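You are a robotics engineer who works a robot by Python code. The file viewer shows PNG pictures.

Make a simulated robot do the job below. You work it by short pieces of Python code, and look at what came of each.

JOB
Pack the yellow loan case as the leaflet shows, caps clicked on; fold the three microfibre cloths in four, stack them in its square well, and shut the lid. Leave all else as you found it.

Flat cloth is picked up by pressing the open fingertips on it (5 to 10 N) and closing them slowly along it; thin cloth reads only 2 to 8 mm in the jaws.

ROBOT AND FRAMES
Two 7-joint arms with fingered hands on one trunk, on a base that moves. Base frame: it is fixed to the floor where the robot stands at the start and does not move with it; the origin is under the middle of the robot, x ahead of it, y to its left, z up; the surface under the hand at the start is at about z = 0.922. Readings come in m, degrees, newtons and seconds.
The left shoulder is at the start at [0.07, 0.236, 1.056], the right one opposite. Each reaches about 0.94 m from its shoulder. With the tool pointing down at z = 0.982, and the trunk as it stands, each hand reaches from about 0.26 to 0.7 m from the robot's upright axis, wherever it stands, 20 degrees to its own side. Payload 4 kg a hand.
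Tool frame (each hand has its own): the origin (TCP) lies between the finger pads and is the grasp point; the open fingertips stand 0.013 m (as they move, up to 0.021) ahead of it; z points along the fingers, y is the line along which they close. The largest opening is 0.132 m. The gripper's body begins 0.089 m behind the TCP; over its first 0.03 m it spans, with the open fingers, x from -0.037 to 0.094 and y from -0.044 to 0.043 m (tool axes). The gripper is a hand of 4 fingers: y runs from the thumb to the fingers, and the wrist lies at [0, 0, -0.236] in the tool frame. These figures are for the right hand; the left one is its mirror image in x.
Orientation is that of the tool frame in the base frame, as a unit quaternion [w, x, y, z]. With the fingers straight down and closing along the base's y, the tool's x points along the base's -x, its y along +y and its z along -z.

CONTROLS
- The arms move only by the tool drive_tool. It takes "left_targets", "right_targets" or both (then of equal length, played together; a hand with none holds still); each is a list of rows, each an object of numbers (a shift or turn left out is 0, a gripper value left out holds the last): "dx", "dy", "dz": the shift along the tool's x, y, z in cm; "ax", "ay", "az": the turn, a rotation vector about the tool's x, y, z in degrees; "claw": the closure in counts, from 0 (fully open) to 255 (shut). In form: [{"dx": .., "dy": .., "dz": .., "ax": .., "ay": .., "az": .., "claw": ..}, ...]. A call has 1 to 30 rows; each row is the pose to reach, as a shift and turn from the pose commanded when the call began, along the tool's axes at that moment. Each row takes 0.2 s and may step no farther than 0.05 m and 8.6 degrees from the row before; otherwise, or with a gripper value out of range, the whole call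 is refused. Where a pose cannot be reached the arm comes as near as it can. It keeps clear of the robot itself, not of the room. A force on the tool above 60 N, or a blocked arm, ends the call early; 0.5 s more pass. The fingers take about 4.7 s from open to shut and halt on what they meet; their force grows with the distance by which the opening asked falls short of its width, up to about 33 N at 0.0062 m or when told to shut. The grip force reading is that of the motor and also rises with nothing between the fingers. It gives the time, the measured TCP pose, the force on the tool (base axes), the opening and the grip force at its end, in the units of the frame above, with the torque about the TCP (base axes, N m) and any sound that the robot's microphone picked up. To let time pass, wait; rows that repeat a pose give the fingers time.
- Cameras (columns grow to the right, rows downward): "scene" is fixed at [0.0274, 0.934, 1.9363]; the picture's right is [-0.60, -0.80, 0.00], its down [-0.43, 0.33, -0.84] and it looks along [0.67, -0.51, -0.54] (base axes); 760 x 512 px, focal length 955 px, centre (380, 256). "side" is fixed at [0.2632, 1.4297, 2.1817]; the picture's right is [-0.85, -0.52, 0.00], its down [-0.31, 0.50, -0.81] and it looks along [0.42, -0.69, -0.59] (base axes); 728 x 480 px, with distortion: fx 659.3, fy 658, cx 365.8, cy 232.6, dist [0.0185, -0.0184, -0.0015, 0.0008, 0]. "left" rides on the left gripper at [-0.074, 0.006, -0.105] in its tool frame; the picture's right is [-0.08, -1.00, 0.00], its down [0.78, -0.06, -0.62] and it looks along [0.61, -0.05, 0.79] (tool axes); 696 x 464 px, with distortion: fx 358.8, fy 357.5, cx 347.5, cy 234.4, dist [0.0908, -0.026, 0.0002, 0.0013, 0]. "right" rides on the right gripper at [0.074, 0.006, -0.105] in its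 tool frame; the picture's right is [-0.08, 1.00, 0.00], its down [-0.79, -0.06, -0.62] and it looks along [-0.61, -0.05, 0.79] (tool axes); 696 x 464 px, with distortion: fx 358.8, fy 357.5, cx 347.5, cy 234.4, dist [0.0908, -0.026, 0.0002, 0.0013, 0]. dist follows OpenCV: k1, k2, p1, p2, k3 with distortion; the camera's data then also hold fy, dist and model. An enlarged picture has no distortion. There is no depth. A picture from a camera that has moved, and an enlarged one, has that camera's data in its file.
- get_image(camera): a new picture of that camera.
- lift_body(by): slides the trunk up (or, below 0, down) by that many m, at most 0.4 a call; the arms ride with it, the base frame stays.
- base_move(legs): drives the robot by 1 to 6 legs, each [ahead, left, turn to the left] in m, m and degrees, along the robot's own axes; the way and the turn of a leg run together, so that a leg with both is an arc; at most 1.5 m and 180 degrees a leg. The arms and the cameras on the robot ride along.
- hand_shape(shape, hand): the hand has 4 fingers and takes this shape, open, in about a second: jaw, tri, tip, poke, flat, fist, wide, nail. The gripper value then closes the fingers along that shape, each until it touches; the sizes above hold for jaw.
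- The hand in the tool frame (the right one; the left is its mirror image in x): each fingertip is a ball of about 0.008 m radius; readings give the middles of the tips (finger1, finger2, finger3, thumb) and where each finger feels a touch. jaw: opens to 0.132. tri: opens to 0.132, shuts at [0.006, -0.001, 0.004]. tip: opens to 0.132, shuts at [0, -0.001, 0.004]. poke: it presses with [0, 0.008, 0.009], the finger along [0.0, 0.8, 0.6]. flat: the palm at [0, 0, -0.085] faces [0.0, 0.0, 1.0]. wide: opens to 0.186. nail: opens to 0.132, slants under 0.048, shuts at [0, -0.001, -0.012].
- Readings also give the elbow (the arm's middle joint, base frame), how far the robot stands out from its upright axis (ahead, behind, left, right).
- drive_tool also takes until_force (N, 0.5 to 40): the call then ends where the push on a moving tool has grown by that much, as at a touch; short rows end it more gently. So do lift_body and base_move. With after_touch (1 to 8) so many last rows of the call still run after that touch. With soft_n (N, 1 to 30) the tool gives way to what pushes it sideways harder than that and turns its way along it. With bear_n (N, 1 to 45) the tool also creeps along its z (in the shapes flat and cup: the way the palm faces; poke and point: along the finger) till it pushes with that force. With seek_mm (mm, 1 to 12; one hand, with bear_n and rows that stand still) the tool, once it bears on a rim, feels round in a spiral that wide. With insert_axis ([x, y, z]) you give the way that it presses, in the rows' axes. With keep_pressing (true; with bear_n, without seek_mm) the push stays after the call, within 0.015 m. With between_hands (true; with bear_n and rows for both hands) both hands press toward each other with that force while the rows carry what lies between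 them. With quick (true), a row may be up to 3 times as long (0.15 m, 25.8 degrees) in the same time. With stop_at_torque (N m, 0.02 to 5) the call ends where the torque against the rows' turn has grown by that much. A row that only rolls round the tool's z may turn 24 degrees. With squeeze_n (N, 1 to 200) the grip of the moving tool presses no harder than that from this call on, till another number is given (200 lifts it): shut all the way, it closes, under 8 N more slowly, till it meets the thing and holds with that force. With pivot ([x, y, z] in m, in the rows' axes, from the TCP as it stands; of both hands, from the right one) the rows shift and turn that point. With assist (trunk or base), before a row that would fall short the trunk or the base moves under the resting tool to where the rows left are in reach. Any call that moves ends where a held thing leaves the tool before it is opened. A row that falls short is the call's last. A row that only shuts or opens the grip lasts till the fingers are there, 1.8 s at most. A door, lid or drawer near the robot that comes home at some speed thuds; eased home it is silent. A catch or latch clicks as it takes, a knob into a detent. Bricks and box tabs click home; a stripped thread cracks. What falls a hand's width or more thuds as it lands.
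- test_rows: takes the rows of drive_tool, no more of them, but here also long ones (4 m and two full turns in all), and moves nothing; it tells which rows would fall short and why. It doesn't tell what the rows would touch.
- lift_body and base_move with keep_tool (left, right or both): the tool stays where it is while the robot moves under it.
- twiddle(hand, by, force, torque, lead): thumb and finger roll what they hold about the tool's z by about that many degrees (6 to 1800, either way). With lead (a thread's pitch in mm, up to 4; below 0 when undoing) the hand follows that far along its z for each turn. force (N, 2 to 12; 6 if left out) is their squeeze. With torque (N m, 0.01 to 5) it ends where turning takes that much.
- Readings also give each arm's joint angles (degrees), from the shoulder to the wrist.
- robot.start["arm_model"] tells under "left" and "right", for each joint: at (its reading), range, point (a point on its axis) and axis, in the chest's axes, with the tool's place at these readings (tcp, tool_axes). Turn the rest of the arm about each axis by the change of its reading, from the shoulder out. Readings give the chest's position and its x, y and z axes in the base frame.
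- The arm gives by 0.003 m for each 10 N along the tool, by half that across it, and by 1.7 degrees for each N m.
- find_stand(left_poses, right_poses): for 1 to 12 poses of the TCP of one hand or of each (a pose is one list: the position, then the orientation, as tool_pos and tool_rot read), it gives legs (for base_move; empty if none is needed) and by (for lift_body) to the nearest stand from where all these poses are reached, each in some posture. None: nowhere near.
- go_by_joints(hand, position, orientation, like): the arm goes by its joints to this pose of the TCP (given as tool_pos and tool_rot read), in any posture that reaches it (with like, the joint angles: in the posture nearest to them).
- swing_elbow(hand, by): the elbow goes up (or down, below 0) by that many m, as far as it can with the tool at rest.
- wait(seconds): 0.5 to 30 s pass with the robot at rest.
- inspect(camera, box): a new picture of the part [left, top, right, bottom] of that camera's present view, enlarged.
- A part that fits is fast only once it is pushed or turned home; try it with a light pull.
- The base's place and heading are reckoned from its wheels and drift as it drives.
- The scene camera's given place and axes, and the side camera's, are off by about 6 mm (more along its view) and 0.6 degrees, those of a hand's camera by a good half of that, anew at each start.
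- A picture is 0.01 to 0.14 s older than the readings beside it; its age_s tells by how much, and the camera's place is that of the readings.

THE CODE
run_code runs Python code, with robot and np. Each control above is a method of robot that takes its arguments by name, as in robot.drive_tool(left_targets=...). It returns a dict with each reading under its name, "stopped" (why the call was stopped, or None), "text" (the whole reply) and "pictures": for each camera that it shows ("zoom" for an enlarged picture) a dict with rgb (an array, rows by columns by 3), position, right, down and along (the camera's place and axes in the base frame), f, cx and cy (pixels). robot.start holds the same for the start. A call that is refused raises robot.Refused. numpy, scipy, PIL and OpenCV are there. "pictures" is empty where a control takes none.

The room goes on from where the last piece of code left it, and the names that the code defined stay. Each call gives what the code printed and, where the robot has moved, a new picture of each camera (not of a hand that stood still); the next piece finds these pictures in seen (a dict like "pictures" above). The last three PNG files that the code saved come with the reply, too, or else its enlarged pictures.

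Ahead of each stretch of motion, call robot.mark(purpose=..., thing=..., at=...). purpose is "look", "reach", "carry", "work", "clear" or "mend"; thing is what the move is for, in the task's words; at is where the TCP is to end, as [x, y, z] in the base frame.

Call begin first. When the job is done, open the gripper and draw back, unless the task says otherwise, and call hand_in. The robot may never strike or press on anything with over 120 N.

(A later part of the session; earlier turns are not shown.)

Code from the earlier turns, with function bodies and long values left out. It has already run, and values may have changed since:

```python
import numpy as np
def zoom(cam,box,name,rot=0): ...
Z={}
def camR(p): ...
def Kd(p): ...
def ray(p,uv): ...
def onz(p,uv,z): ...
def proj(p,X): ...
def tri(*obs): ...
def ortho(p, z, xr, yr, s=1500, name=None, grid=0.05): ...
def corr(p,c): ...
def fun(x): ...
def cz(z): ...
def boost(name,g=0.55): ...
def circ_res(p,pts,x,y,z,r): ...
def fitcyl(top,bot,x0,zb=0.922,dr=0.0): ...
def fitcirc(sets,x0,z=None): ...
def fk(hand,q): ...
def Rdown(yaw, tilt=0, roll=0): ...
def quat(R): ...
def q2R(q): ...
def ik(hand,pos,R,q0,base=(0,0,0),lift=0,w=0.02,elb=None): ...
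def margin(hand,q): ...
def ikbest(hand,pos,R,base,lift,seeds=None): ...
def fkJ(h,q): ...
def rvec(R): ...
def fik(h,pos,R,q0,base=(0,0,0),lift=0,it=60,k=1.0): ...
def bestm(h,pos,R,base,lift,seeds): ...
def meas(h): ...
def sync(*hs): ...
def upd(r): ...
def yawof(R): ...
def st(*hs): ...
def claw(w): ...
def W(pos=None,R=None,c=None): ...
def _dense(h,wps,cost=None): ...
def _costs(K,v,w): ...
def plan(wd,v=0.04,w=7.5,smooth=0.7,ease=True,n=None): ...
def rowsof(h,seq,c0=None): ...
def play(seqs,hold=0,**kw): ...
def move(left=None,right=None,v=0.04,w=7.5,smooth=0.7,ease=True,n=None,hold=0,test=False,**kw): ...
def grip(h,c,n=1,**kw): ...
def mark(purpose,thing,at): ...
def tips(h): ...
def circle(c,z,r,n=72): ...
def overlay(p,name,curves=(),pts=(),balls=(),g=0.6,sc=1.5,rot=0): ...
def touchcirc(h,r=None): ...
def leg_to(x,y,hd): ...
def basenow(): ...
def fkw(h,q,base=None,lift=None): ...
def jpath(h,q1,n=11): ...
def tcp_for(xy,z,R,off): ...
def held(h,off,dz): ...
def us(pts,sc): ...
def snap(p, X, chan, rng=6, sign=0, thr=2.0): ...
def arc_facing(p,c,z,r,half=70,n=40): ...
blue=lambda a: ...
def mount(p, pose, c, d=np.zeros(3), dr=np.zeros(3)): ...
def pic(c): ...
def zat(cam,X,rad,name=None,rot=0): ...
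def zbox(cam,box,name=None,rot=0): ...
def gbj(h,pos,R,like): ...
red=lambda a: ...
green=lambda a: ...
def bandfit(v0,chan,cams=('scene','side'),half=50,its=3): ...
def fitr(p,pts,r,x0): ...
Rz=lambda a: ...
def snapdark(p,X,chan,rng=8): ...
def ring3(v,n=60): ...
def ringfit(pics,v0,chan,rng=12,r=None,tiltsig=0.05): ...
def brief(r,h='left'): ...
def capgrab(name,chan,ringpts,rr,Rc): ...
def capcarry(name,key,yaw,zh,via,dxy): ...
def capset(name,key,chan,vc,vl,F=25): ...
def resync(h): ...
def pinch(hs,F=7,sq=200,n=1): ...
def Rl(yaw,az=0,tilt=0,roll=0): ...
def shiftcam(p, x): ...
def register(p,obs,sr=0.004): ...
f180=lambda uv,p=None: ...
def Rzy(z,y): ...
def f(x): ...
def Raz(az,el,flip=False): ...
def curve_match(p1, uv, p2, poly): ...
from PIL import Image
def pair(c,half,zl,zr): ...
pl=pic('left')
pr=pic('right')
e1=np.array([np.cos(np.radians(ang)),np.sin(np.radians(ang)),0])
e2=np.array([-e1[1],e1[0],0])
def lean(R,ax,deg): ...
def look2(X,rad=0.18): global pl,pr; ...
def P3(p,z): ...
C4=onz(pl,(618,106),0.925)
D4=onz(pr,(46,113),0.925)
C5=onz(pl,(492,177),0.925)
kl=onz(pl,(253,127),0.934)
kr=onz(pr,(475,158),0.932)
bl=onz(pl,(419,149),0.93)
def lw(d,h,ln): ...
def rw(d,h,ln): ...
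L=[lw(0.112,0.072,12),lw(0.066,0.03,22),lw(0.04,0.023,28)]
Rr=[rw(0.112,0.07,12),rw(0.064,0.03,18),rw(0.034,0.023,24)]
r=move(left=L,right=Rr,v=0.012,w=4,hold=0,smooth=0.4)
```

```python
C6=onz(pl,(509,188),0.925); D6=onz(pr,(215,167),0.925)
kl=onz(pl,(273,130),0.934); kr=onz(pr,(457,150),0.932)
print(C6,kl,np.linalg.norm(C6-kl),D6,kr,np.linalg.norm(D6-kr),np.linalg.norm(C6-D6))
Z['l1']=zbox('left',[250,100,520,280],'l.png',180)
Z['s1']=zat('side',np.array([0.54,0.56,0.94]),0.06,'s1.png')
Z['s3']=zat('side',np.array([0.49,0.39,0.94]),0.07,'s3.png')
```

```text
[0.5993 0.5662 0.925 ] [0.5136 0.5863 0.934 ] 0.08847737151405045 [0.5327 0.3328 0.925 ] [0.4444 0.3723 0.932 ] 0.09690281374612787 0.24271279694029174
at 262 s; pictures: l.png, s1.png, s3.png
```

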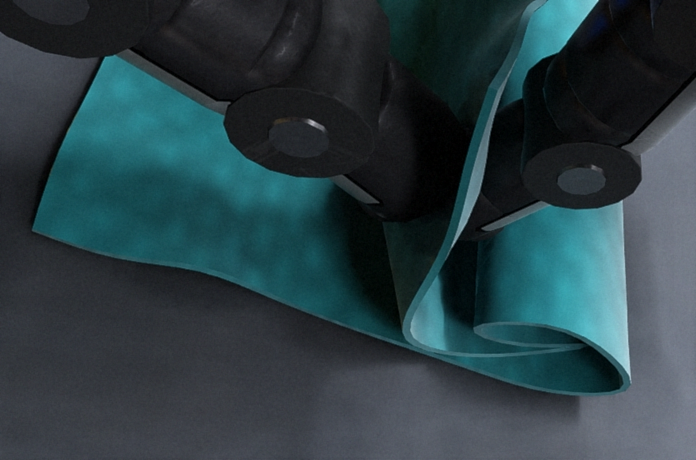

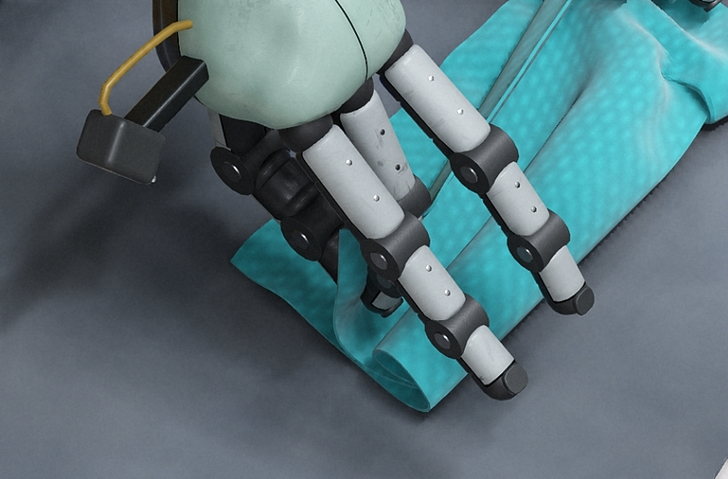

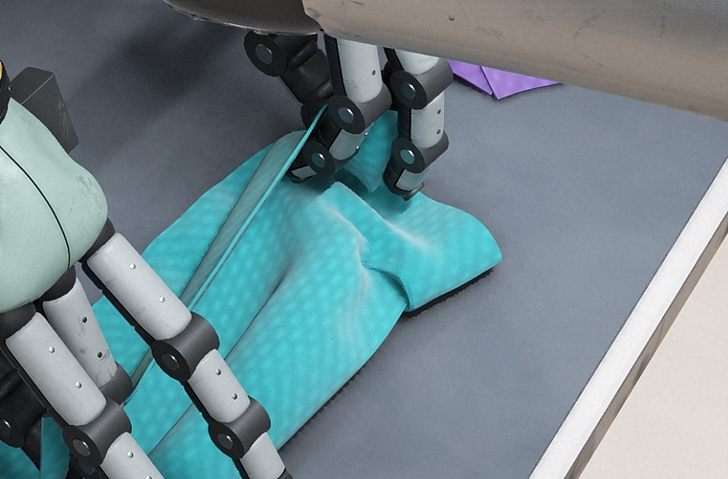

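```python
import time
class Strip:
    def __init__(s,L=0.24,N=40,Lg=0.02,ins=0.021,th=0.003,mu=0.6):
        s.N=N; s.ds=L/N; s.B=Lg**3; s.k=N-int(round(ins/s.ds)); s.th=th; s.mu=mu
        s.a=np.zeros(N)   # x = distance d from trailing edge, angles from +d
        s.T=np.tril(np.ones((N+1,N)),-1)
        D=np.eye(N,k=1)[:-1]-np.eye(N)[:-1]; s.Hb=s.B/s.ds*D.T@D
        s.I,s.Jx=np.where(np.abs(np.arange(N+1)[:,None]-np.arange(N)[None,:]-0.5)>2.1)
    def pos(s,a): return np.stack([s.T@np.cos(a),s.T@np.sin(a)],1)*s.ds
    def contacts(s,P):
        A=P[s.Jx];Bv=P[s.Jx+1]-A;t=np.clip(((P[s.I]-A)*Bv).sum(1)/s.ds**2,0,1);d=P[s.I]-A-Bv*t[:,None];n=np.linalg.norm(d,axis=1)
        m=n<s.th; return s.I[m],s.Jx[m],t[m],d[m]/np.maximum(n[m],1e-9)[:,None],s.th-n[m]
    def step(s,tgt,ang,it=12):
        N=s.N;kc=30.;kp=3000.;P0=s.pos(s.a);a0=s.a.copy();a=s.a.copy()
        i0,j0,t0,n0,g0=s.contacts(P0); M0=np.zeros((len(i0),N+1)); r=np.arange(len(i0)); M0[r,i0]=1; M0[r,j0]-=1-t0; M0[r,j0+1]-=t0
        tg=np.stack([-n0[:,1],n0[:,0]],1); fN=s.mu*kc*g0; eps=5e-5; visc=2e-3*s.B/s.ds*5
        def E(a):
            P=s.pos(a); i,j,t,n,g=s.contacts(P); u=((M0@(P-P0))*tg).sum(1)
            return .5*a@s.Hb@a+s.ds*P[:,1].sum()+.5*kc*(np.minimum(P[:,1],0)**2).sum()+.5*kc*(g**2).sum()+.5*kp*((P[s.k]-tgt)**2).sum()+.5*20*s.B/s.ds*(a[s.k-1]-ang)**2+(fN*np.sqrt(u*u+eps*eps)).sum()+.5*visc*((a-a0)**2).sum()
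        for _ in range(it):
            P=s.pos(a); Jx=-s.T*np.sin(a)*s.ds; Jz=s.T*np.cos(a)*s.ds
            F=np.zeros((N+1,2)); F[:,1]+=s.ds+kc*np.minimum(P[:,1],0); F[s.k]+=kp*(P[s.k]-tgt)
            m=P[:,1]<0; H=s.Hb+kc*Jz[m].T@Jz[m]+kp*(np.outer(Jx[s.k],Jx[s.k])+np.outer(Jz[s.k],Jz[s.k]))+visc*np.eye(N)
            i,j,t,n,g=s.contacts(P)
            if len(i):
                M=np.zeros((len(i),N+1)); r=np.arange(len(i)); M[r,i]=1; M[r,j]-=1-t; M[r,j+1]-=t
                F-=M.T@(kc*g[:,None]*n); G=n[:,:1]*(M@Jx)+n[:,1:]*(M@Jz); H=H+kc*G.T@G
            if len(i0):
                u=((M0@(P-P0))*tg).sum(1); w=fN/np.sqrt(u*u+eps*eps); F+=M0.T@((w*u)[:,None]*tg); G=tg[:,:1]*(M0@Jx)+tg[:,1:]*(M0@Jz); H=H+G.T@(w[:,None]*G)
            gr=s.Hb@a+Jx.T@F[:,0]+Jz.T@F[:,1]+visc*(a-a0); gr[s.k-1]+=20*s.B/s.ds*(a[s.k-1]-ang); H[s.k-1,s.k-1]+=20*s.B/s.ds
            S_=s.T.T@F; H=H+np.diag(np.maximum(-(S_[:,0]*np.cos(a)+S_[:,1]*np.sin(a))*s.ds,0))
            d=-np.linalg.solve(H,gr); mv=np.abs(s.pos(a+d)-P).max(); al=min(1,0.0012/max(mv,1e-9)); e0=E(a)
            for _2 in range(8):
                if E(a+al*d)<e0: break
                al*=.5
            a=a+al*d
            if mv<2e-6: break
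        s.a=a
    def run(s,path,dstep=0.001):
        P=s.pos(s.a); cur=np.array([*P[s.k],np.degrees(s.a[s.k-1])-90]); out=[]
        for w in path:
            w=np.array(w,float); n=int(max(np.linalg.norm(w[:2]-cur[:2])/dstep,abs(w[2]-cur[2])/2,1))
            for q in range(1,n+1):
                c=cur+(w-cur)*q/n; s.step(c[:2],np.radians(90+c[2]))
            for q in range(5): s.step(w[:2],np.radians(90+w[2]))
            cur=w; out.append(s.pos(s.a))
        return out
from PIL import ImageDraw
def plots(sets,name,sc=2600):
    im=Image.new('RGB',(700*2,330*((len(sets)+1)//2)),'white'); dr=ImageDraw.Draw(im)
    for k,(lab,Ps) in enumerate(sets):
        ox=80+700*(k%2); oy=310+330*(k//2)
        dr.line([(ox-60,oy),(ox+600,oy)],fill='gray')
        for x in (0,0.05,0.1,0.15,0.2): dr.line([(ox+x*sc,oy),(ox+x*sc,oy+8)],fill='black')
        for q,P in enumerate(Ps): dr.line([(ox+p[0]*sc,oy-p[1]*sc) for p in P],fill=['red','green','blue','orange','purple','black'][q%6],width=2)
        dr.text((ox,oy-300),lab+' max d %.3f'%Ps[-1][:,0].max(),fill='black')
    im.save(name)
t=time.time(); sets=[]
for Lg in (0.014,0.02):
    s_=Strip(Lg=Lg); s_.run([(0.2,0.04,-40),(0.16,0.067,8)]); a5=s_.a.copy()
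    sets.append(('Lg %.3f try2'%Lg,s_.run([(0.128,0.087,3),(0.085,0.077,10),(0.05,0.05,20),(0.033,0.024,28)])))
    s_.a=a5.copy(); sets.append(('Lg %.3f try3'%Lg,s_.run([(0.112,0.069,12),(0.066,0.027,22),(0.04,0.02,28)])))
plots(sets,'sim.png'); print(time.time()-t)
```

```text
3.329336166381836
at 262 s; pictures: sim.png
```

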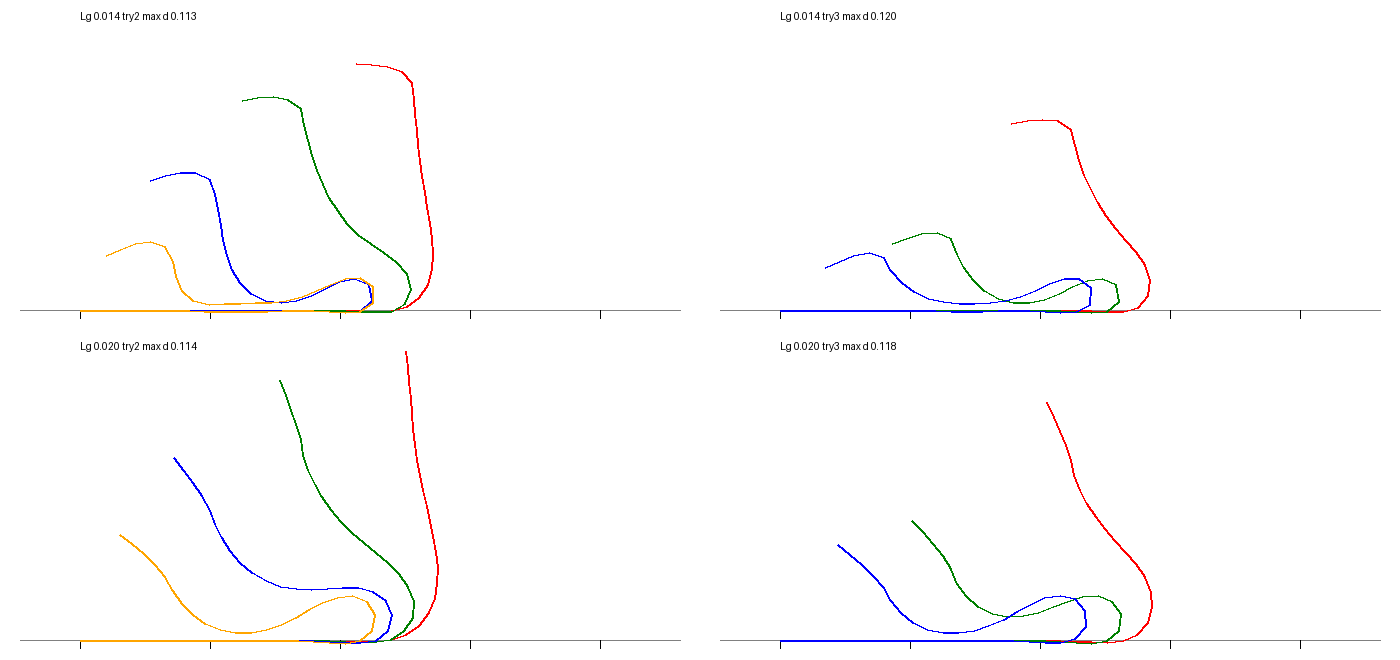

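```python
def two(c,half,z,ln,yaw=85,zr=None):
    a_=np.radians(yaw-90); f=np.array([np.cos(a_),np.sin(a_),0]); g=np.array([-f[1],f[0],0]); c=np.array([c[0],c[1],0.])
    return W(c+g*half+[0,0,z],lean(Rl(yaw,-90,4),g,ln)),W(c-g*half+[0,0,z if zr is None else zr],lean(Rl(yaw,80,3),g,ln))
ws=[two((0.48,0.475),0.1005,1.06,10,80),two((0.40,0.485),0.1005,1.17,0),two((0.35,0.49),0.1005,1.15,0),two((0.355,0.49),0.1005,1.10,0),two((0.45,0.482),0.1005,1.06,0),two((0.57,0.472),0.1005,1.0,0),two((0.65,0.465),0.1005,0.96,4)]
L=[w[0] for w in ws];Rr=[w[1] for w in ws]
move(left=L[:4],right=Rr[:4],v=0.022,w=5,test=True)
b_,l_=basenow()
for w in ws:
    print([ (round(m[0]),np.round(m[1])) for m in (bestm('left',w[0][0],w[0][1],b_,l_,[np.array([90,45,-120,115,-60,0,-25])]),bestm('right',w[1][0],w[1][1],b_,l_,[np.array([90,10,-115,105,-60,0,10])]))])
```

```text
19 rows: left hand would fall short: row 14, 15, 16, 17, 18, 19 (row 14: joint 4 at its end (1 is at the shoulder); short by 0.005 m and 0.0 degrees; the last pose is in reach with the trunk moved by -0.3 m; with assist the robot looks for a place from which the rows are in reach)
left fingertips at the last pose, as now bent (base frame): [[0.282, 0.62, 1.095], [0.357, 0.59, 1.091], [0.284, 0.574, 1.096], [0.367, 0.59, 1.099]]
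right fingertips at the last pose, as now bent (base frame): [[0.359, 0.365, 1.101], [0.329, 0.392, 1.088], [0.363, 0.411, 1.103], [0.34, 0.39, 1.1]]
[(21, array([ 101.,   40., -123.,  110.,  -63.,   10.,  -26.])), (25, array([  99.,    9., -118.,  100.,  -59.,   14.,    5.]))]
[(1, array([ 123.,   51., -123.,  143.,  -66.,    7.,   -2.])), (18, array([ 117.,   10., -111.,  126.,  -59.,   11.,   24.]))]
[(-7, array([ 120.,   52., -124.,  151.,  -66.,   -0.,    5.])), (11, array([ 114.,    6., -110.,  133.,  -59.,    5.,   33.]))]
[(-3, array([ 108.,   52., -124.,  147.,  -66.,  -10.,   -0.])), (15, array([ 107.,    5., -114.,  129.,  -60.,   -2.,   30.]))]
[(18, array([ 100.,   49., -121.,  126.,  -63.,   -7.,  -16.])), (25, array([ 100.,    8., -118.,  111.,  -59.,   -0.,   10.]))]
[(26, array([  91.,   38., -119.,   96.,  -58.,   -1.,  -32.])), (26, array([  90.,    4., -119.,   81.,  -58.,    5.,  -13.]))]
[(26, array([  84.,   24., -120.,   64.,  -58.,   14.,  -45.])), (14, array([  81.,   -9., -124.,   40.,  -61.,   23.,  -34.]))]
at 262 s; pictures: scene, side
```

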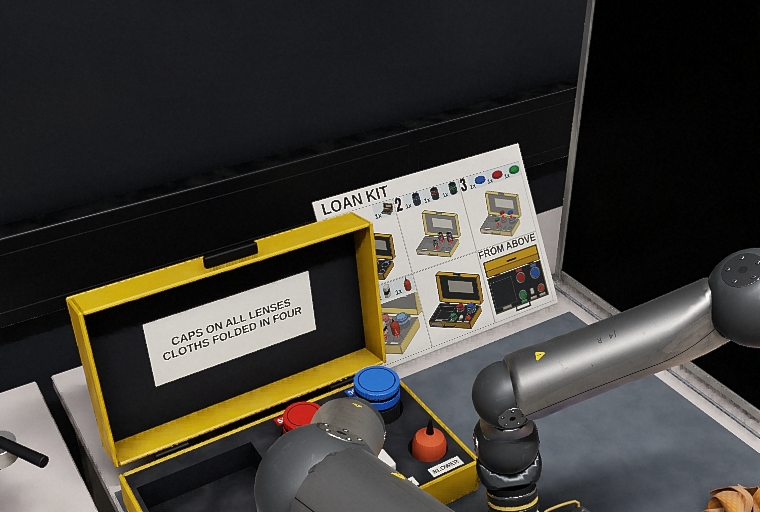

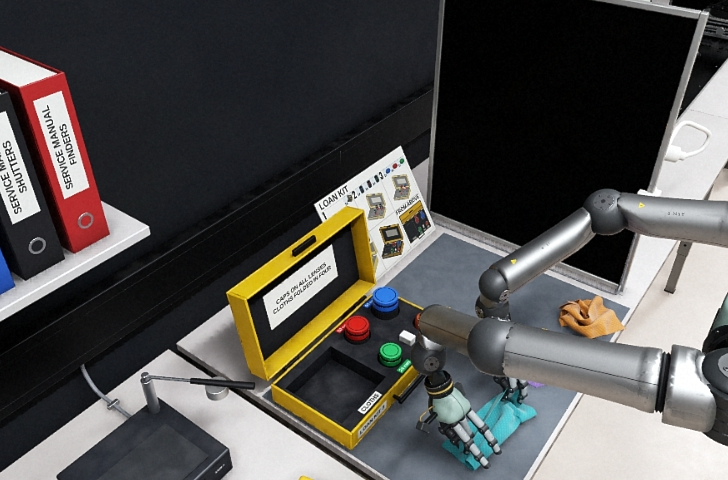

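```python
ws=[two((0.48,0.475),0.1005,1.05,18,80),two((0.41,0.482),0.1005,1.155,16),two((0.36,0.486),0.1005,1.15,18),two((0.365,0.486),0.1005,1.10,16),two((0.455,0.48),0.1005,1.06,6),two((0.57,0.472),0.1005,1.005,0),two((0.65,0.465),0.1005,0.962,2)]
L=[w[0] for w in ws];Rr=[w[1] for w in ws]
move(left=L[:4],right=Rr[:4],v=0.022,w=5,test=True)
for w in ws:
    print([ (round(m[0]),np.round(m[1])) for m in (bestm('left',w[0][0],w[0][1],b_,l_,[np.array([90,45,-120,115,-60,0,-25])]),bestm('right',w[1][0],w[1][1],b_,l_,[np.array([90,10,-115,105,-60,0,10])]))])
```

```text
18 rows: every row is in reach
left fingertips at the last pose, as now bent (base frame): [[0.294, 0.616, 1.119], [0.365, 0.587, 1.093], [0.297, 0.57, 1.118], [0.377, 0.586, 1.098]]
right fingertips at the last pose, as now bent (base frame): [[0.369, 0.361, 1.097], [0.337, 0.388, 1.093], [0.373, 0.407, 1.098], [0.351, 0.386, 1.102]]
[(19, array([ 100.,   34., -125.,  101.,  -65.,   20.,  -30.])), (25, array([  96.,    8., -119.,   92.,  -59.,   23.,   -1.]))]
[(17, array([ 118.,   45., -125.,  127.,  -66.,   23.,  -11.])), (25, array([ 111.,   11., -114.,  113.,  -59.,   27.,   11.]))]
[(9, array([ 117.,   48., -124.,  135.,  -66.,   21.,   -6.])), (24, array([ 109.,   12., -111.,  120.,  -58.,   24.,   18.]))]
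[(12, array([ 107.,   48., -124.,  132.,  -65.,   11.,   -8.])), (26, array([ 103.,   11., -114.,  118.,  -58.,   16.,   15.]))]
[(21, array([ 101.,   46., -122.,  120.,  -63.,    1.,  -17.])), (25, array([ 100.,    9., -118.,  106.,  -59.,    8.,    5.]))]
[(25, array([  91.,   38., -119.,   97.,  -59.,   -0.,  -32.])), (26, array([  91.,    4., -119.,   81.,  -58.,    6.,  -13.]))]
[(27, array([  85.,   26., -119.,   68.,  -57.,   11.,  -44.])), (16, array([  82.,   -7., -122.,   46.,  -60.,   18.,  -32.]))]
at 262 s; pictures: scene, side
```

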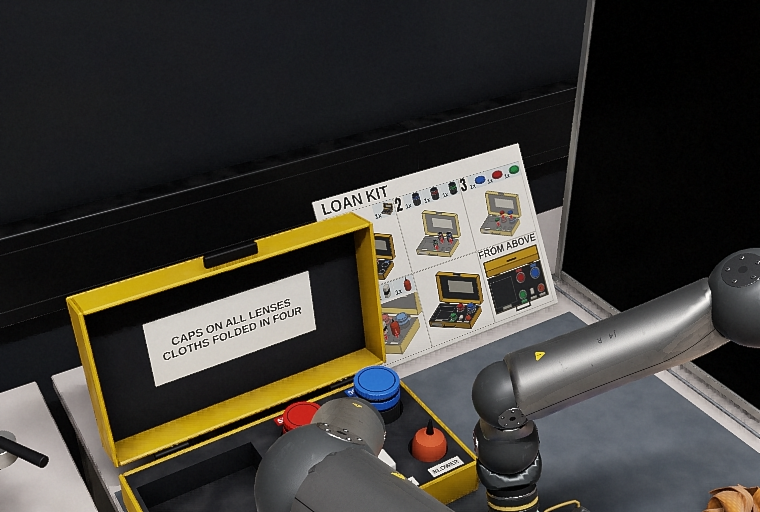

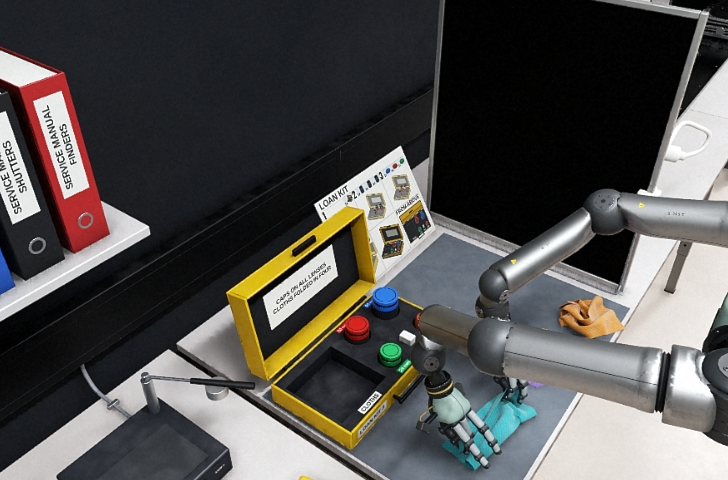

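```python
mark('mend','teal cloth',list(L[3][0]))
r=move(left=L[:4],right=Rr[:4],v=0.02,w=5)
brief(r,'both')
look2([0.4,0.47,1.0])
```

```text
clock: 265.8
left_tool_pos: [0.3726, 0.5875, 1.1003]
left_tool_rot: [-0.118, -0.673, 0.726, 0.077]
left_wrist_force: [0.4, -2.9, 1.0]
left_ft_torque: [-0.08, 0.04, 0.04]
left_width: 0.0
left_gripper_force: 33.2
left_fingertips: [[-0.0227, 0.0834, 0.0019], [0.0, 0.0055, 0.0079], [0.0229, 0.0774, 0.0037], [-0.0003, -0.002, 0.0006]]
left_joint angles: [105.0, 49.0, -120.3, 132.8, -67.9, 10.7, -8.1]
left_elbow: [0.4001, 0.86, 1.5082]
right_tool_pos: [0.3564, 0.3862, 1.1001]
right_tool_rot: [-0.074, -0.668, 0.732, 0.116]
right_wrist_force: [-0.1, 3.6, -0.6]
right_ft_torque: [-0.16, 0.02, 0.08]
right_width: 0.0
right_gripper_force: 32.7
right_fingertips: [[0.0228, -0.0151, -0.003], [0.0006, 0.0173, 0.011], [-0.0239, -0.0138, -0.0018], [0.0007, 0.0048, -0.0016]]
right_joint angles: [95.6, 13.1, -106.2, 117.2, -68.1, 12.5, 13.0]
right_elbow: [0.4219, 0.0891, 1.484]
chest position: [0.0442, 0.4162, 1.4588]
at 266 s; pictures: scene, right, left, side, s2.png, l.png, r.png
```

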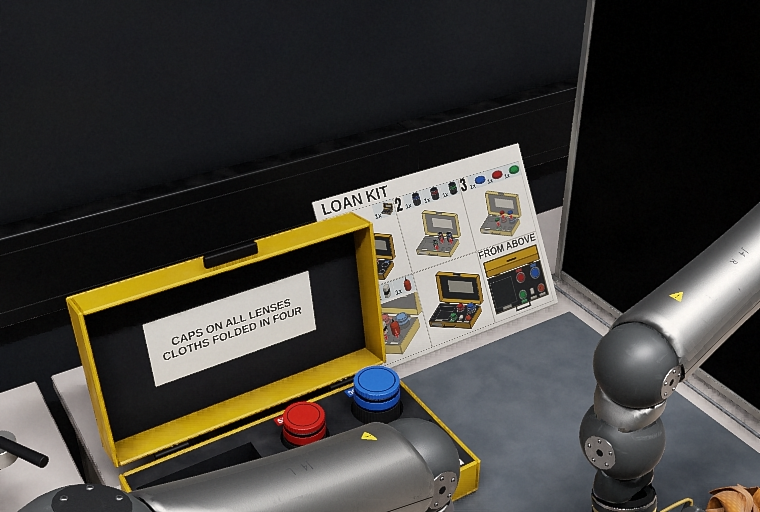

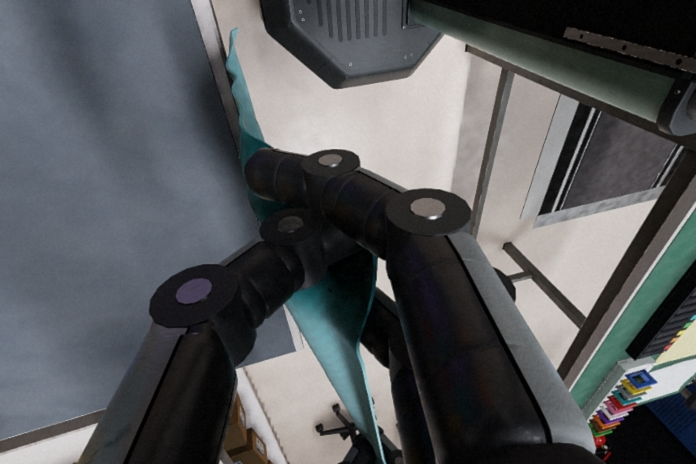

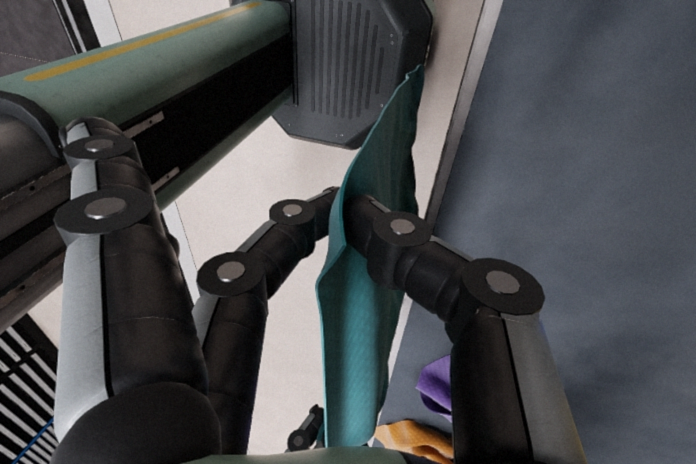

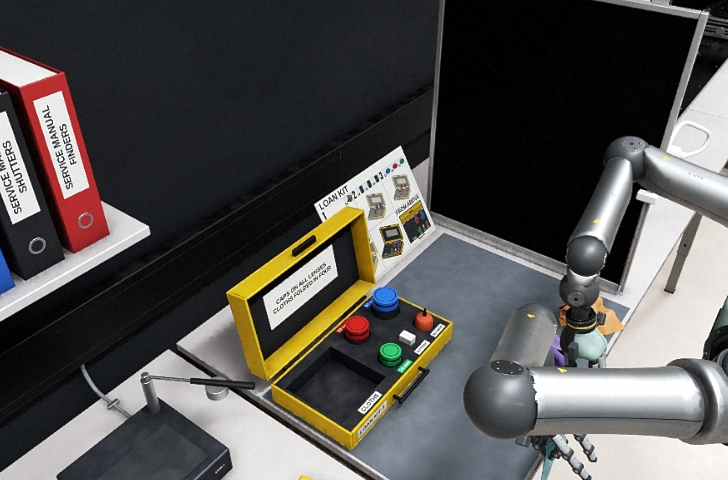

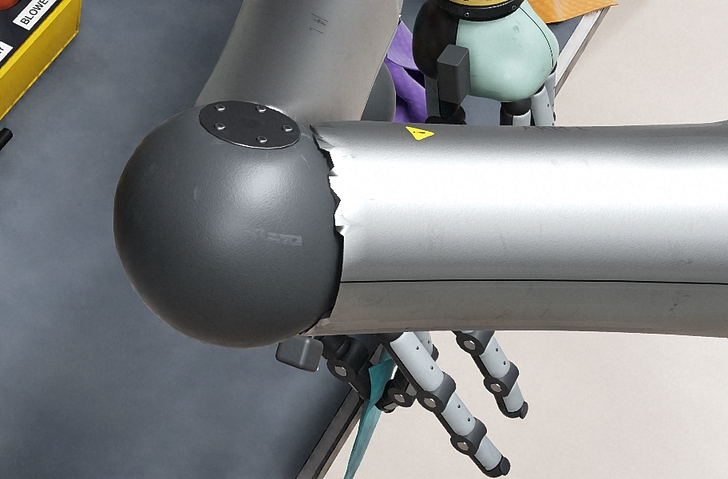

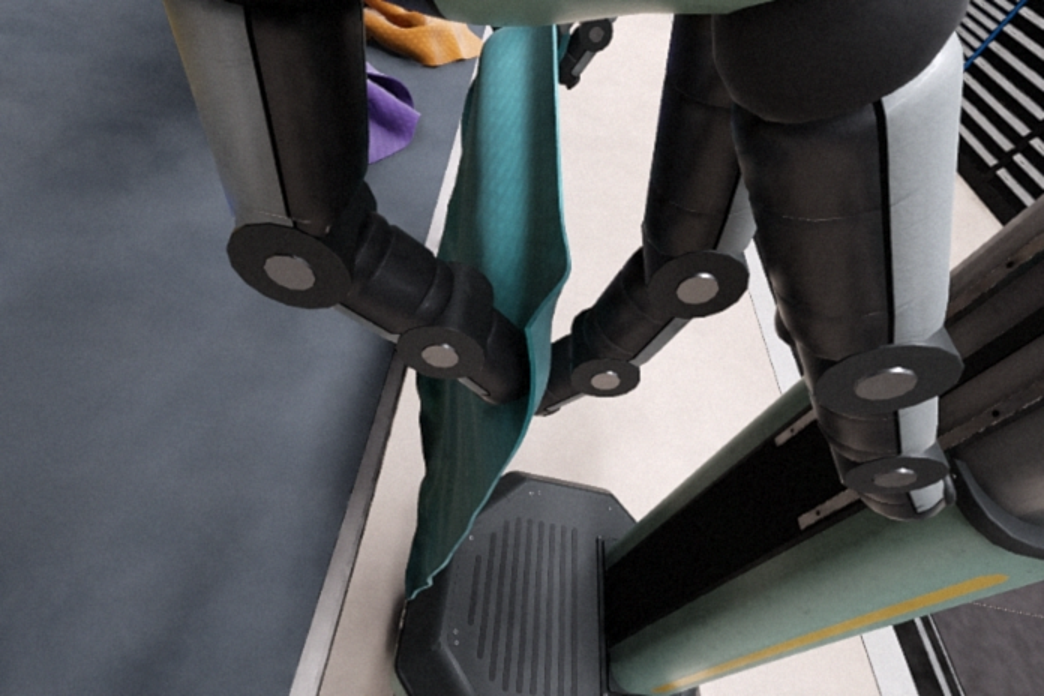

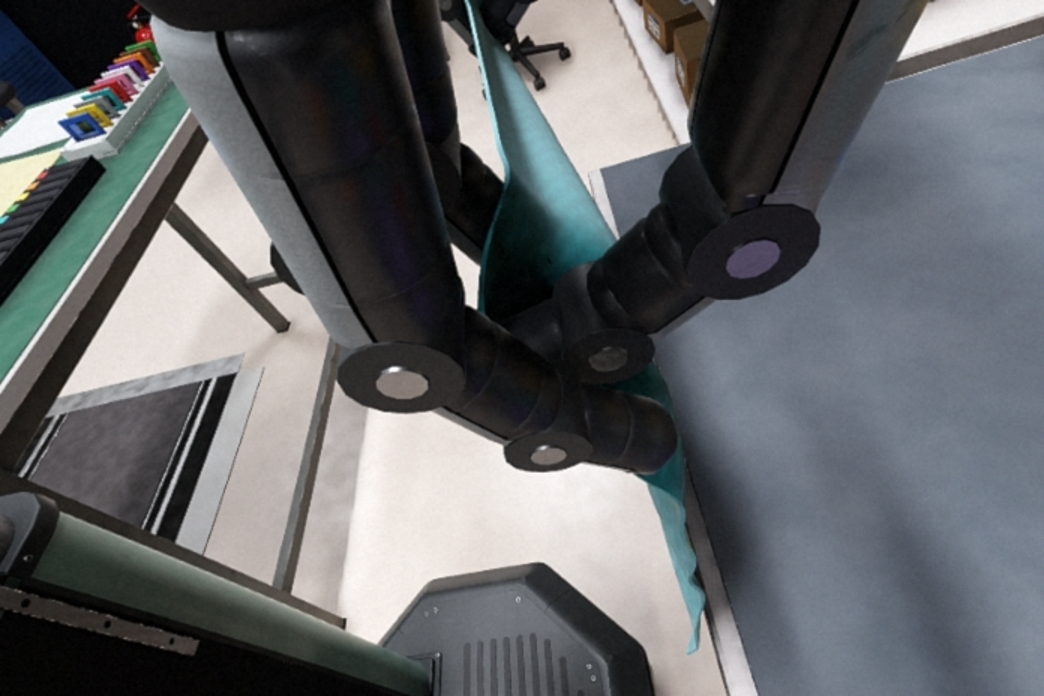

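```python
ws=[two((0.455,0.48),0.0995,1.035,6),two((0.57,0.472),0.0995,0.985,0),two((0.655,0.465),0.0995,0.962,0)]
L=[w[0] for w in ws];Rr=[w[1] for w in ws]
mark('work','teal cloth',list(L[-1][0]))
r=move(left=L,right=Rr,v=0.018,w=5)
brief(r,'both')
look2([0.55,0.47,0.95])
```

```text
clock: 271.1
left_tool_pos: [0.6633, 0.5643, 0.9612]
left_tool_rot: [-0.022, -0.675, 0.737, -0.024]
left_wrist_force: [-0.1, -0.2, 0.4]
left_ft_torque: [-0.03, 0.04, 0.01]
left_width: 0.0
left_gripper_force: 33.1
left_fingertips: [[-0.0227, 0.0834, 0.0019], [0.0001, 0.0073, 0.0091], [0.0229, 0.0774, 0.0037], [0.0003, -0.002, -0.001]]
left_joint angles: [88.0, 25.3, -124.7, 71.4, -52.1, 10.8, -39.2]
left_elbow: [0.4679, 0.7341, 1.4299]
right_tool_pos: [0.6475, 0.3665, 0.9619]
right_tool_rot: [0.02, -0.677, 0.736, 0.015]
right_wrist_force: [-0.3, 0.5, -0.2]
right_ft_torque: [-0.05, -0.03, 0.01]
right_width: 0.0
right_gripper_force: 33.4
right_fingertips: [[0.0228, -0.0151, -0.003], [0.0006, 0.0173, 0.011], [-0.0225, -0.0152, -0.0018], [0.0007, 0.0048, -0.0016]]
right_joint angles: [83.9, -6.0, -124.3, 49.9, -56.4, 16.8, -28.1]
right_elbow: [0.4279, 0.2009, 1.4049]
chest position: [0.0456, 0.4159, 1.4586]
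at 271 s; pictures: scene, right, left, side, s2.png, l.png, r.png
```

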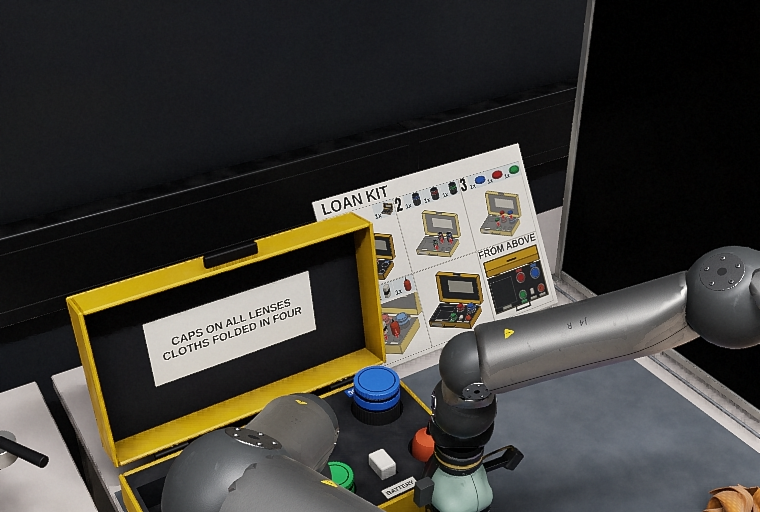

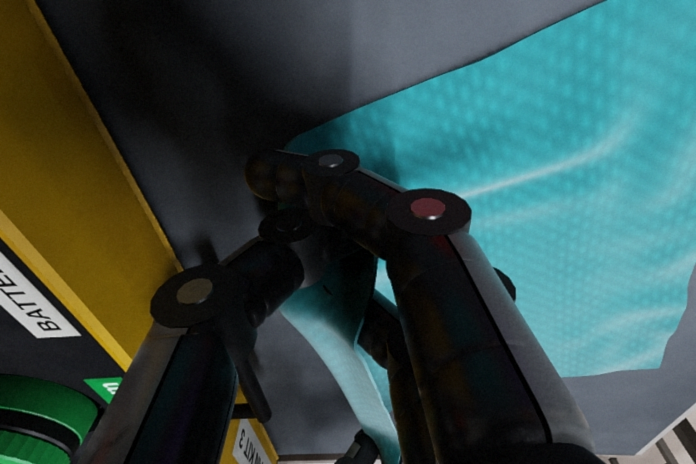

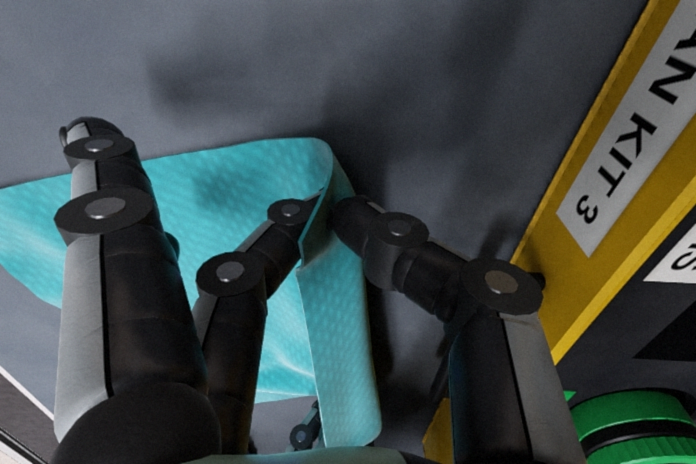

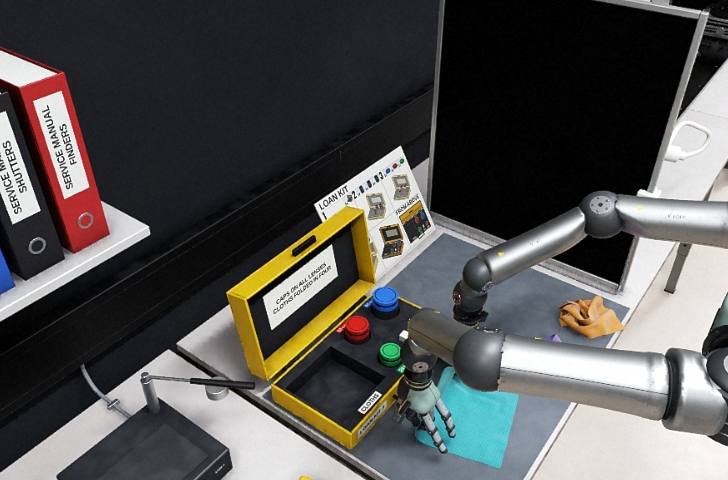

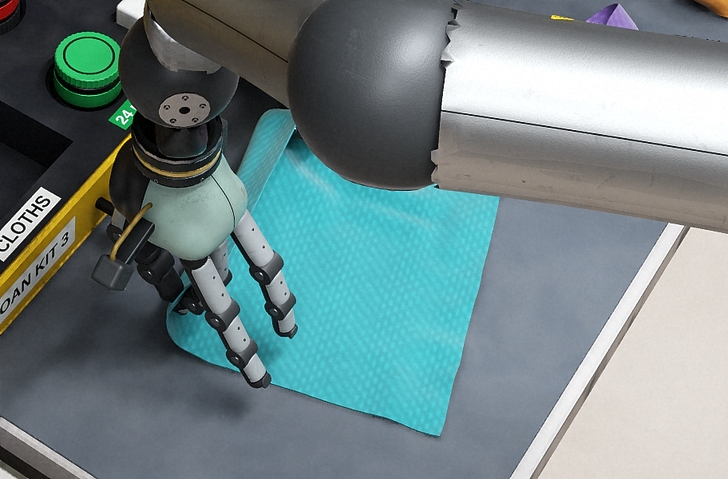

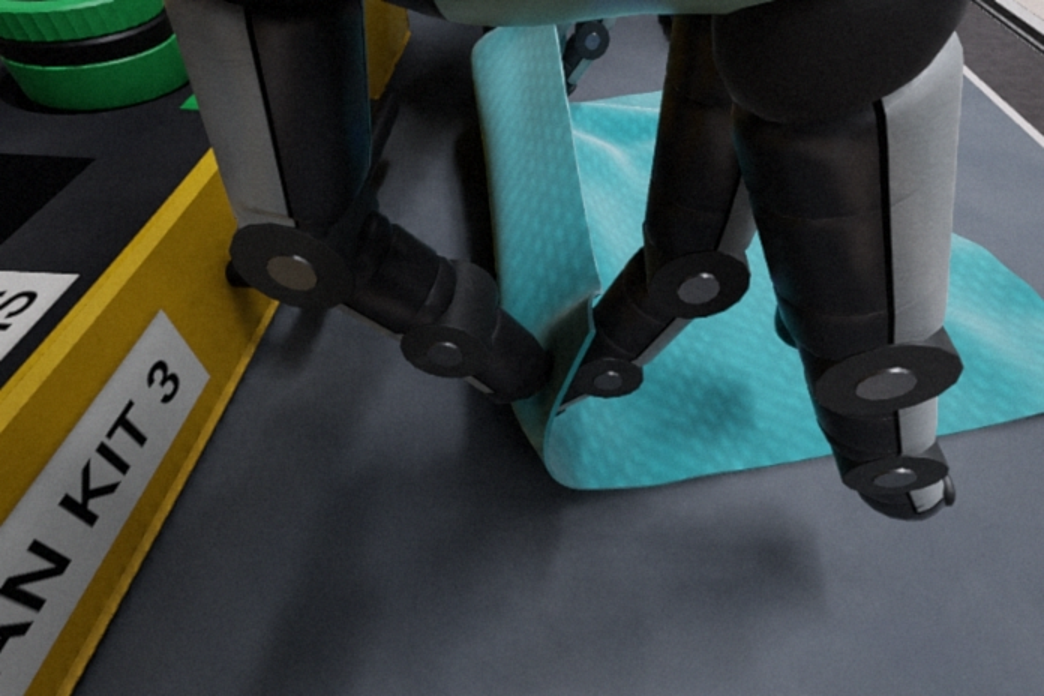

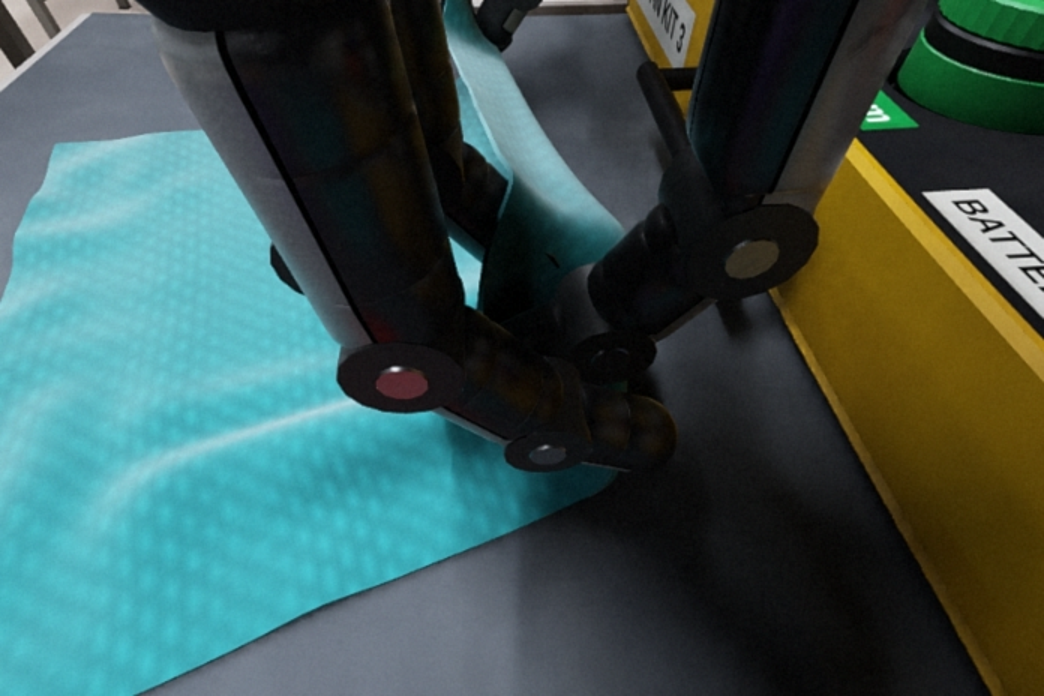

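```python
print('C side',onz(Z['s2'],(440,436),0.925),'edge',onz(Z['s2'],(499,198),0.925),onz(Z['s2'],(200,357),0.925))
print('C right',onz(pr,(660,369),0.925),'right edge',onz(pr,(604,0),0.925),onz(pr,(480,58),0.925),onz(pr,(330,120),0.925))
print('left edge',onz(pl,(0,188),0.925),onz(pl,(250,142),0.925))
o1=ortho(Z['s2'],0.925,(0.42,0.72),(0.28,0.62),s=2500,name='o1.png')
o2=ortho(pr,0.925,(0.42,0.72),(0.28,0.62),s=2500,name='o2.png')
```

```text
C side [0.4612 0.5406 0.925 ] edge [0.5012 0.3244 0.925 ] [0.629 0.569 0.925]
C right [0.4579 0.5562 0.925 ] right edge [0.5561 0.3213 0.925 ] [0.5912 0.3312 0.925 ] [0.6461 0.3442 0.925 ]
left edge [0.5095 0.556  0.925 ] [0.6221 0.5787 0.925 ]
at 271 s; pictures: o1.png, o2.png
```

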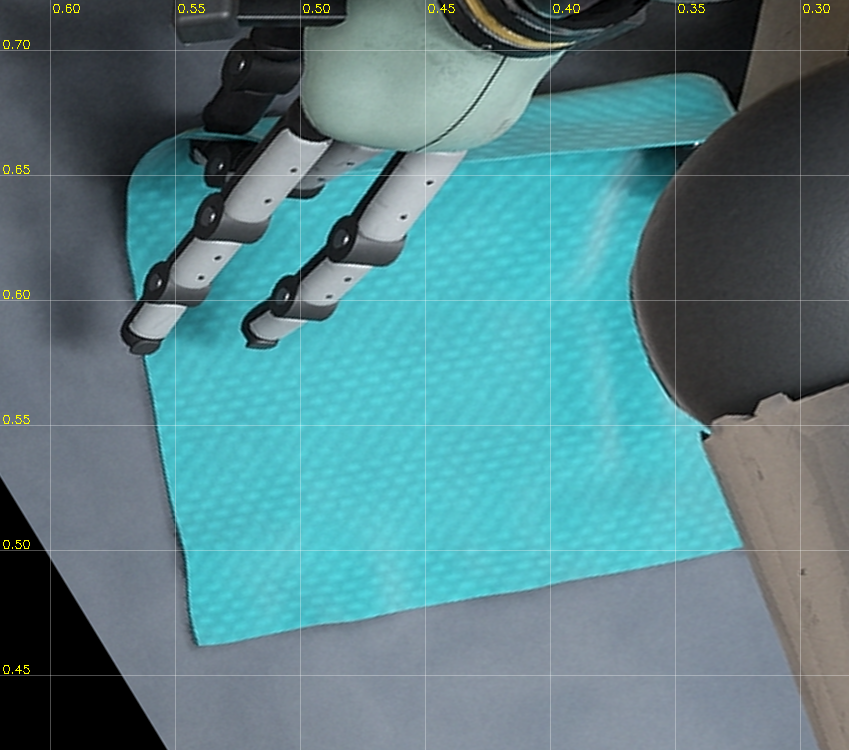

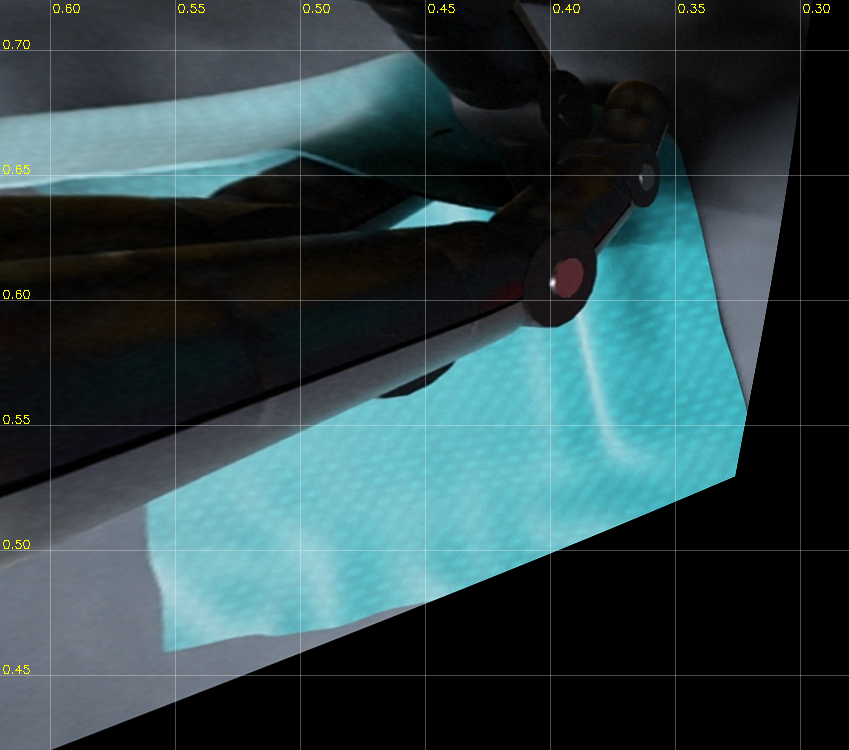

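```python
ang=11
e1=np.array([np.cos(np.radians(ang)),np.sin(np.radians(ang)),0]); e2=np.array([-e1[1],e1[0],0])
Cl=np.array([0.461,0.546,0]); Dr=np.array([0.509,0.3095,0])
def lw(d,h,ln,yaw): return W(P3(Cl+d*e1-0.021*e2,0.925+h),lean(Rl(yaw,yaw-180,3),e2,ln))
def rw(d,h,ln,yaw): return W(P3(Dr+d*e1+0.028*e2,0.925+h),lean(Rl(yaw,yaw,2),e2,ln))
L=[lw(0.155,0.055,0,97),lw(0.10,0.046,-3,104),lw(0.06,0.03,-5,107),lw(0.038,0.025,-6,107)]
Rr=[rw(0.145,0.04,-4,97),rw(0.118,0.036,-12,104),rw(0.09,0.028,-20,107),rw(0.075,0.024,-25,107)]
for a,b in zip(L,Rr): print(a[0],b[0],np.linalg.norm(a[0]-b[0]))
move(left=L,right=Rr,v=0.012,w=4,smooth=0.4,test=True)
```

```text
[0.6172 0.555  0.98  ] [0.646  0.3647 0.965 ] 0.19306391611848012
[0.5632 0.5445 0.971 ] [0.6195 0.3595 0.961 ] 0.19360840694903697
[0.5239 0.5368 0.955 ] [0.592  0.3542 0.953 ] 0.19496670971968105
[0.5023 0.5326 0.95  ] [0.5773 0.3513 0.949 ] 0.19622920980960873
16 rows: every row is in reach
left fingertips at the last pose, as now bent (base frame): [[0.416, 0.531, 0.937], [0.496, 0.531, 0.94], [0.436, 0.489, 0.939], [0.504, 0.534, 0.95]]
right fingertips at the last pose, as now bent (base frame): [[0.596, 0.333, 0.958], [0.567, 0.348, 0.932], [0.582, 0.377, 0.958], [0.573, 0.35, 0.948]]
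at 272 s; pictures: scene, side
```

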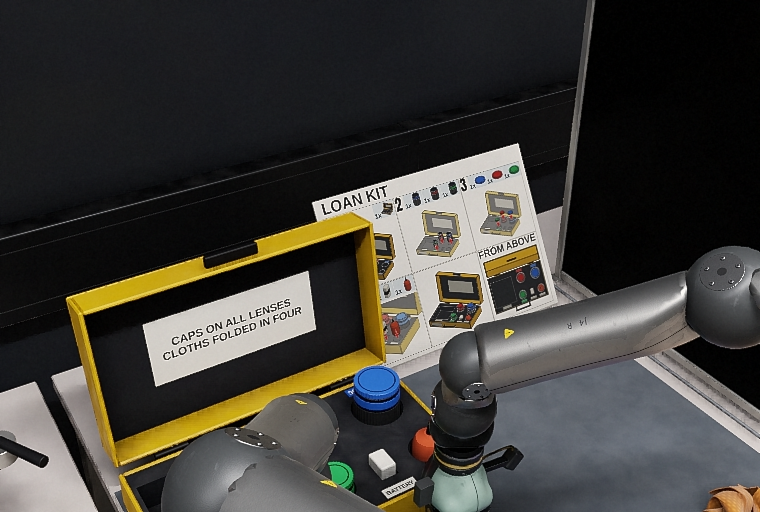

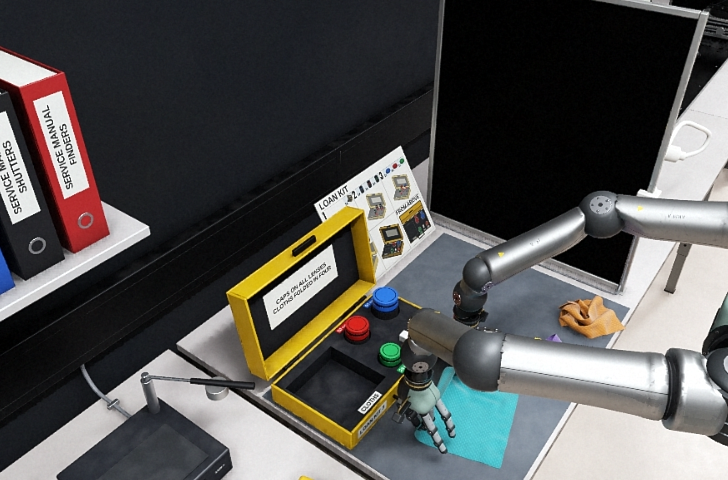

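```python
L=[lw(0.155,0.055,0,97),lw(0.10,0.046,-2,104),lw(0.06,0.032,-3,107),lw(0.04,0.027,-4,107)]
Rr=[rw(0.145,0.042,-4,97),rw(0.12,0.039,-10,104),rw(0.094,0.034,-16,107),rw(0.079,0.031,-20,107)]
mark('work','teal cloth',list(L[-1][0]))
r=move(left=L,right=Rr,v=0.012,w=4,smooth=0.4)
brief(r,'both')
look2([0.55,0.45,0.95])
```

```text
clock: 275.7
left_tool_pos: [0.504, 0.5328, 0.9515]
left_tool_rot: [-0.01, 0.802, -0.596, 0.043]
left_wrist_force: [0.8, -0.5, 0.8]
left_ft_torque: [-0.02, 0.1, -0.01]
left_width: 0.0
left_gripper_force: 33.2
left_fingertips: [[-0.0227, 0.0834, 0.0019], [0.0001, 0.0073, 0.0091], [0.0229, 0.0774, 0.0037], [0.0003, -0.002, -0.001]]
left_joint angles: [84.5, 34.4, -120.6, 108.0, -55.6, -18.6, 2.7]
left_elbow: [0.4481, 0.784, 1.4129]
right_tool_pos: [0.581, 0.3514, 0.9556]
right_tool_rot: [-0.138, 0.794, -0.583, 0.103]
right_wrist_force: [-0.3, 0.8, -0.4]
right_ft_torque: [-0.05, 0.0, 0.0]
right_width: 0.0
right_gripper_force: 33.2
right_fingertips: [[0.0228, -0.0151, -0.003], [0.0006, 0.0173, 0.011], [-0.0233, -0.0157, -0.0033], [0.0007, 0.0048, -0.0016]]
right_joint angles: [87.9, 10.4, -126.7, 92.3, -42.1, -20.3, -34.2]
right_elbow: [0.4241, 0.1001, 1.427]
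chest position: [0.0447, 0.4157, 1.4579]
at 276 s; pictures: scene, right, left, side, s2.png, l.png, r.png
```

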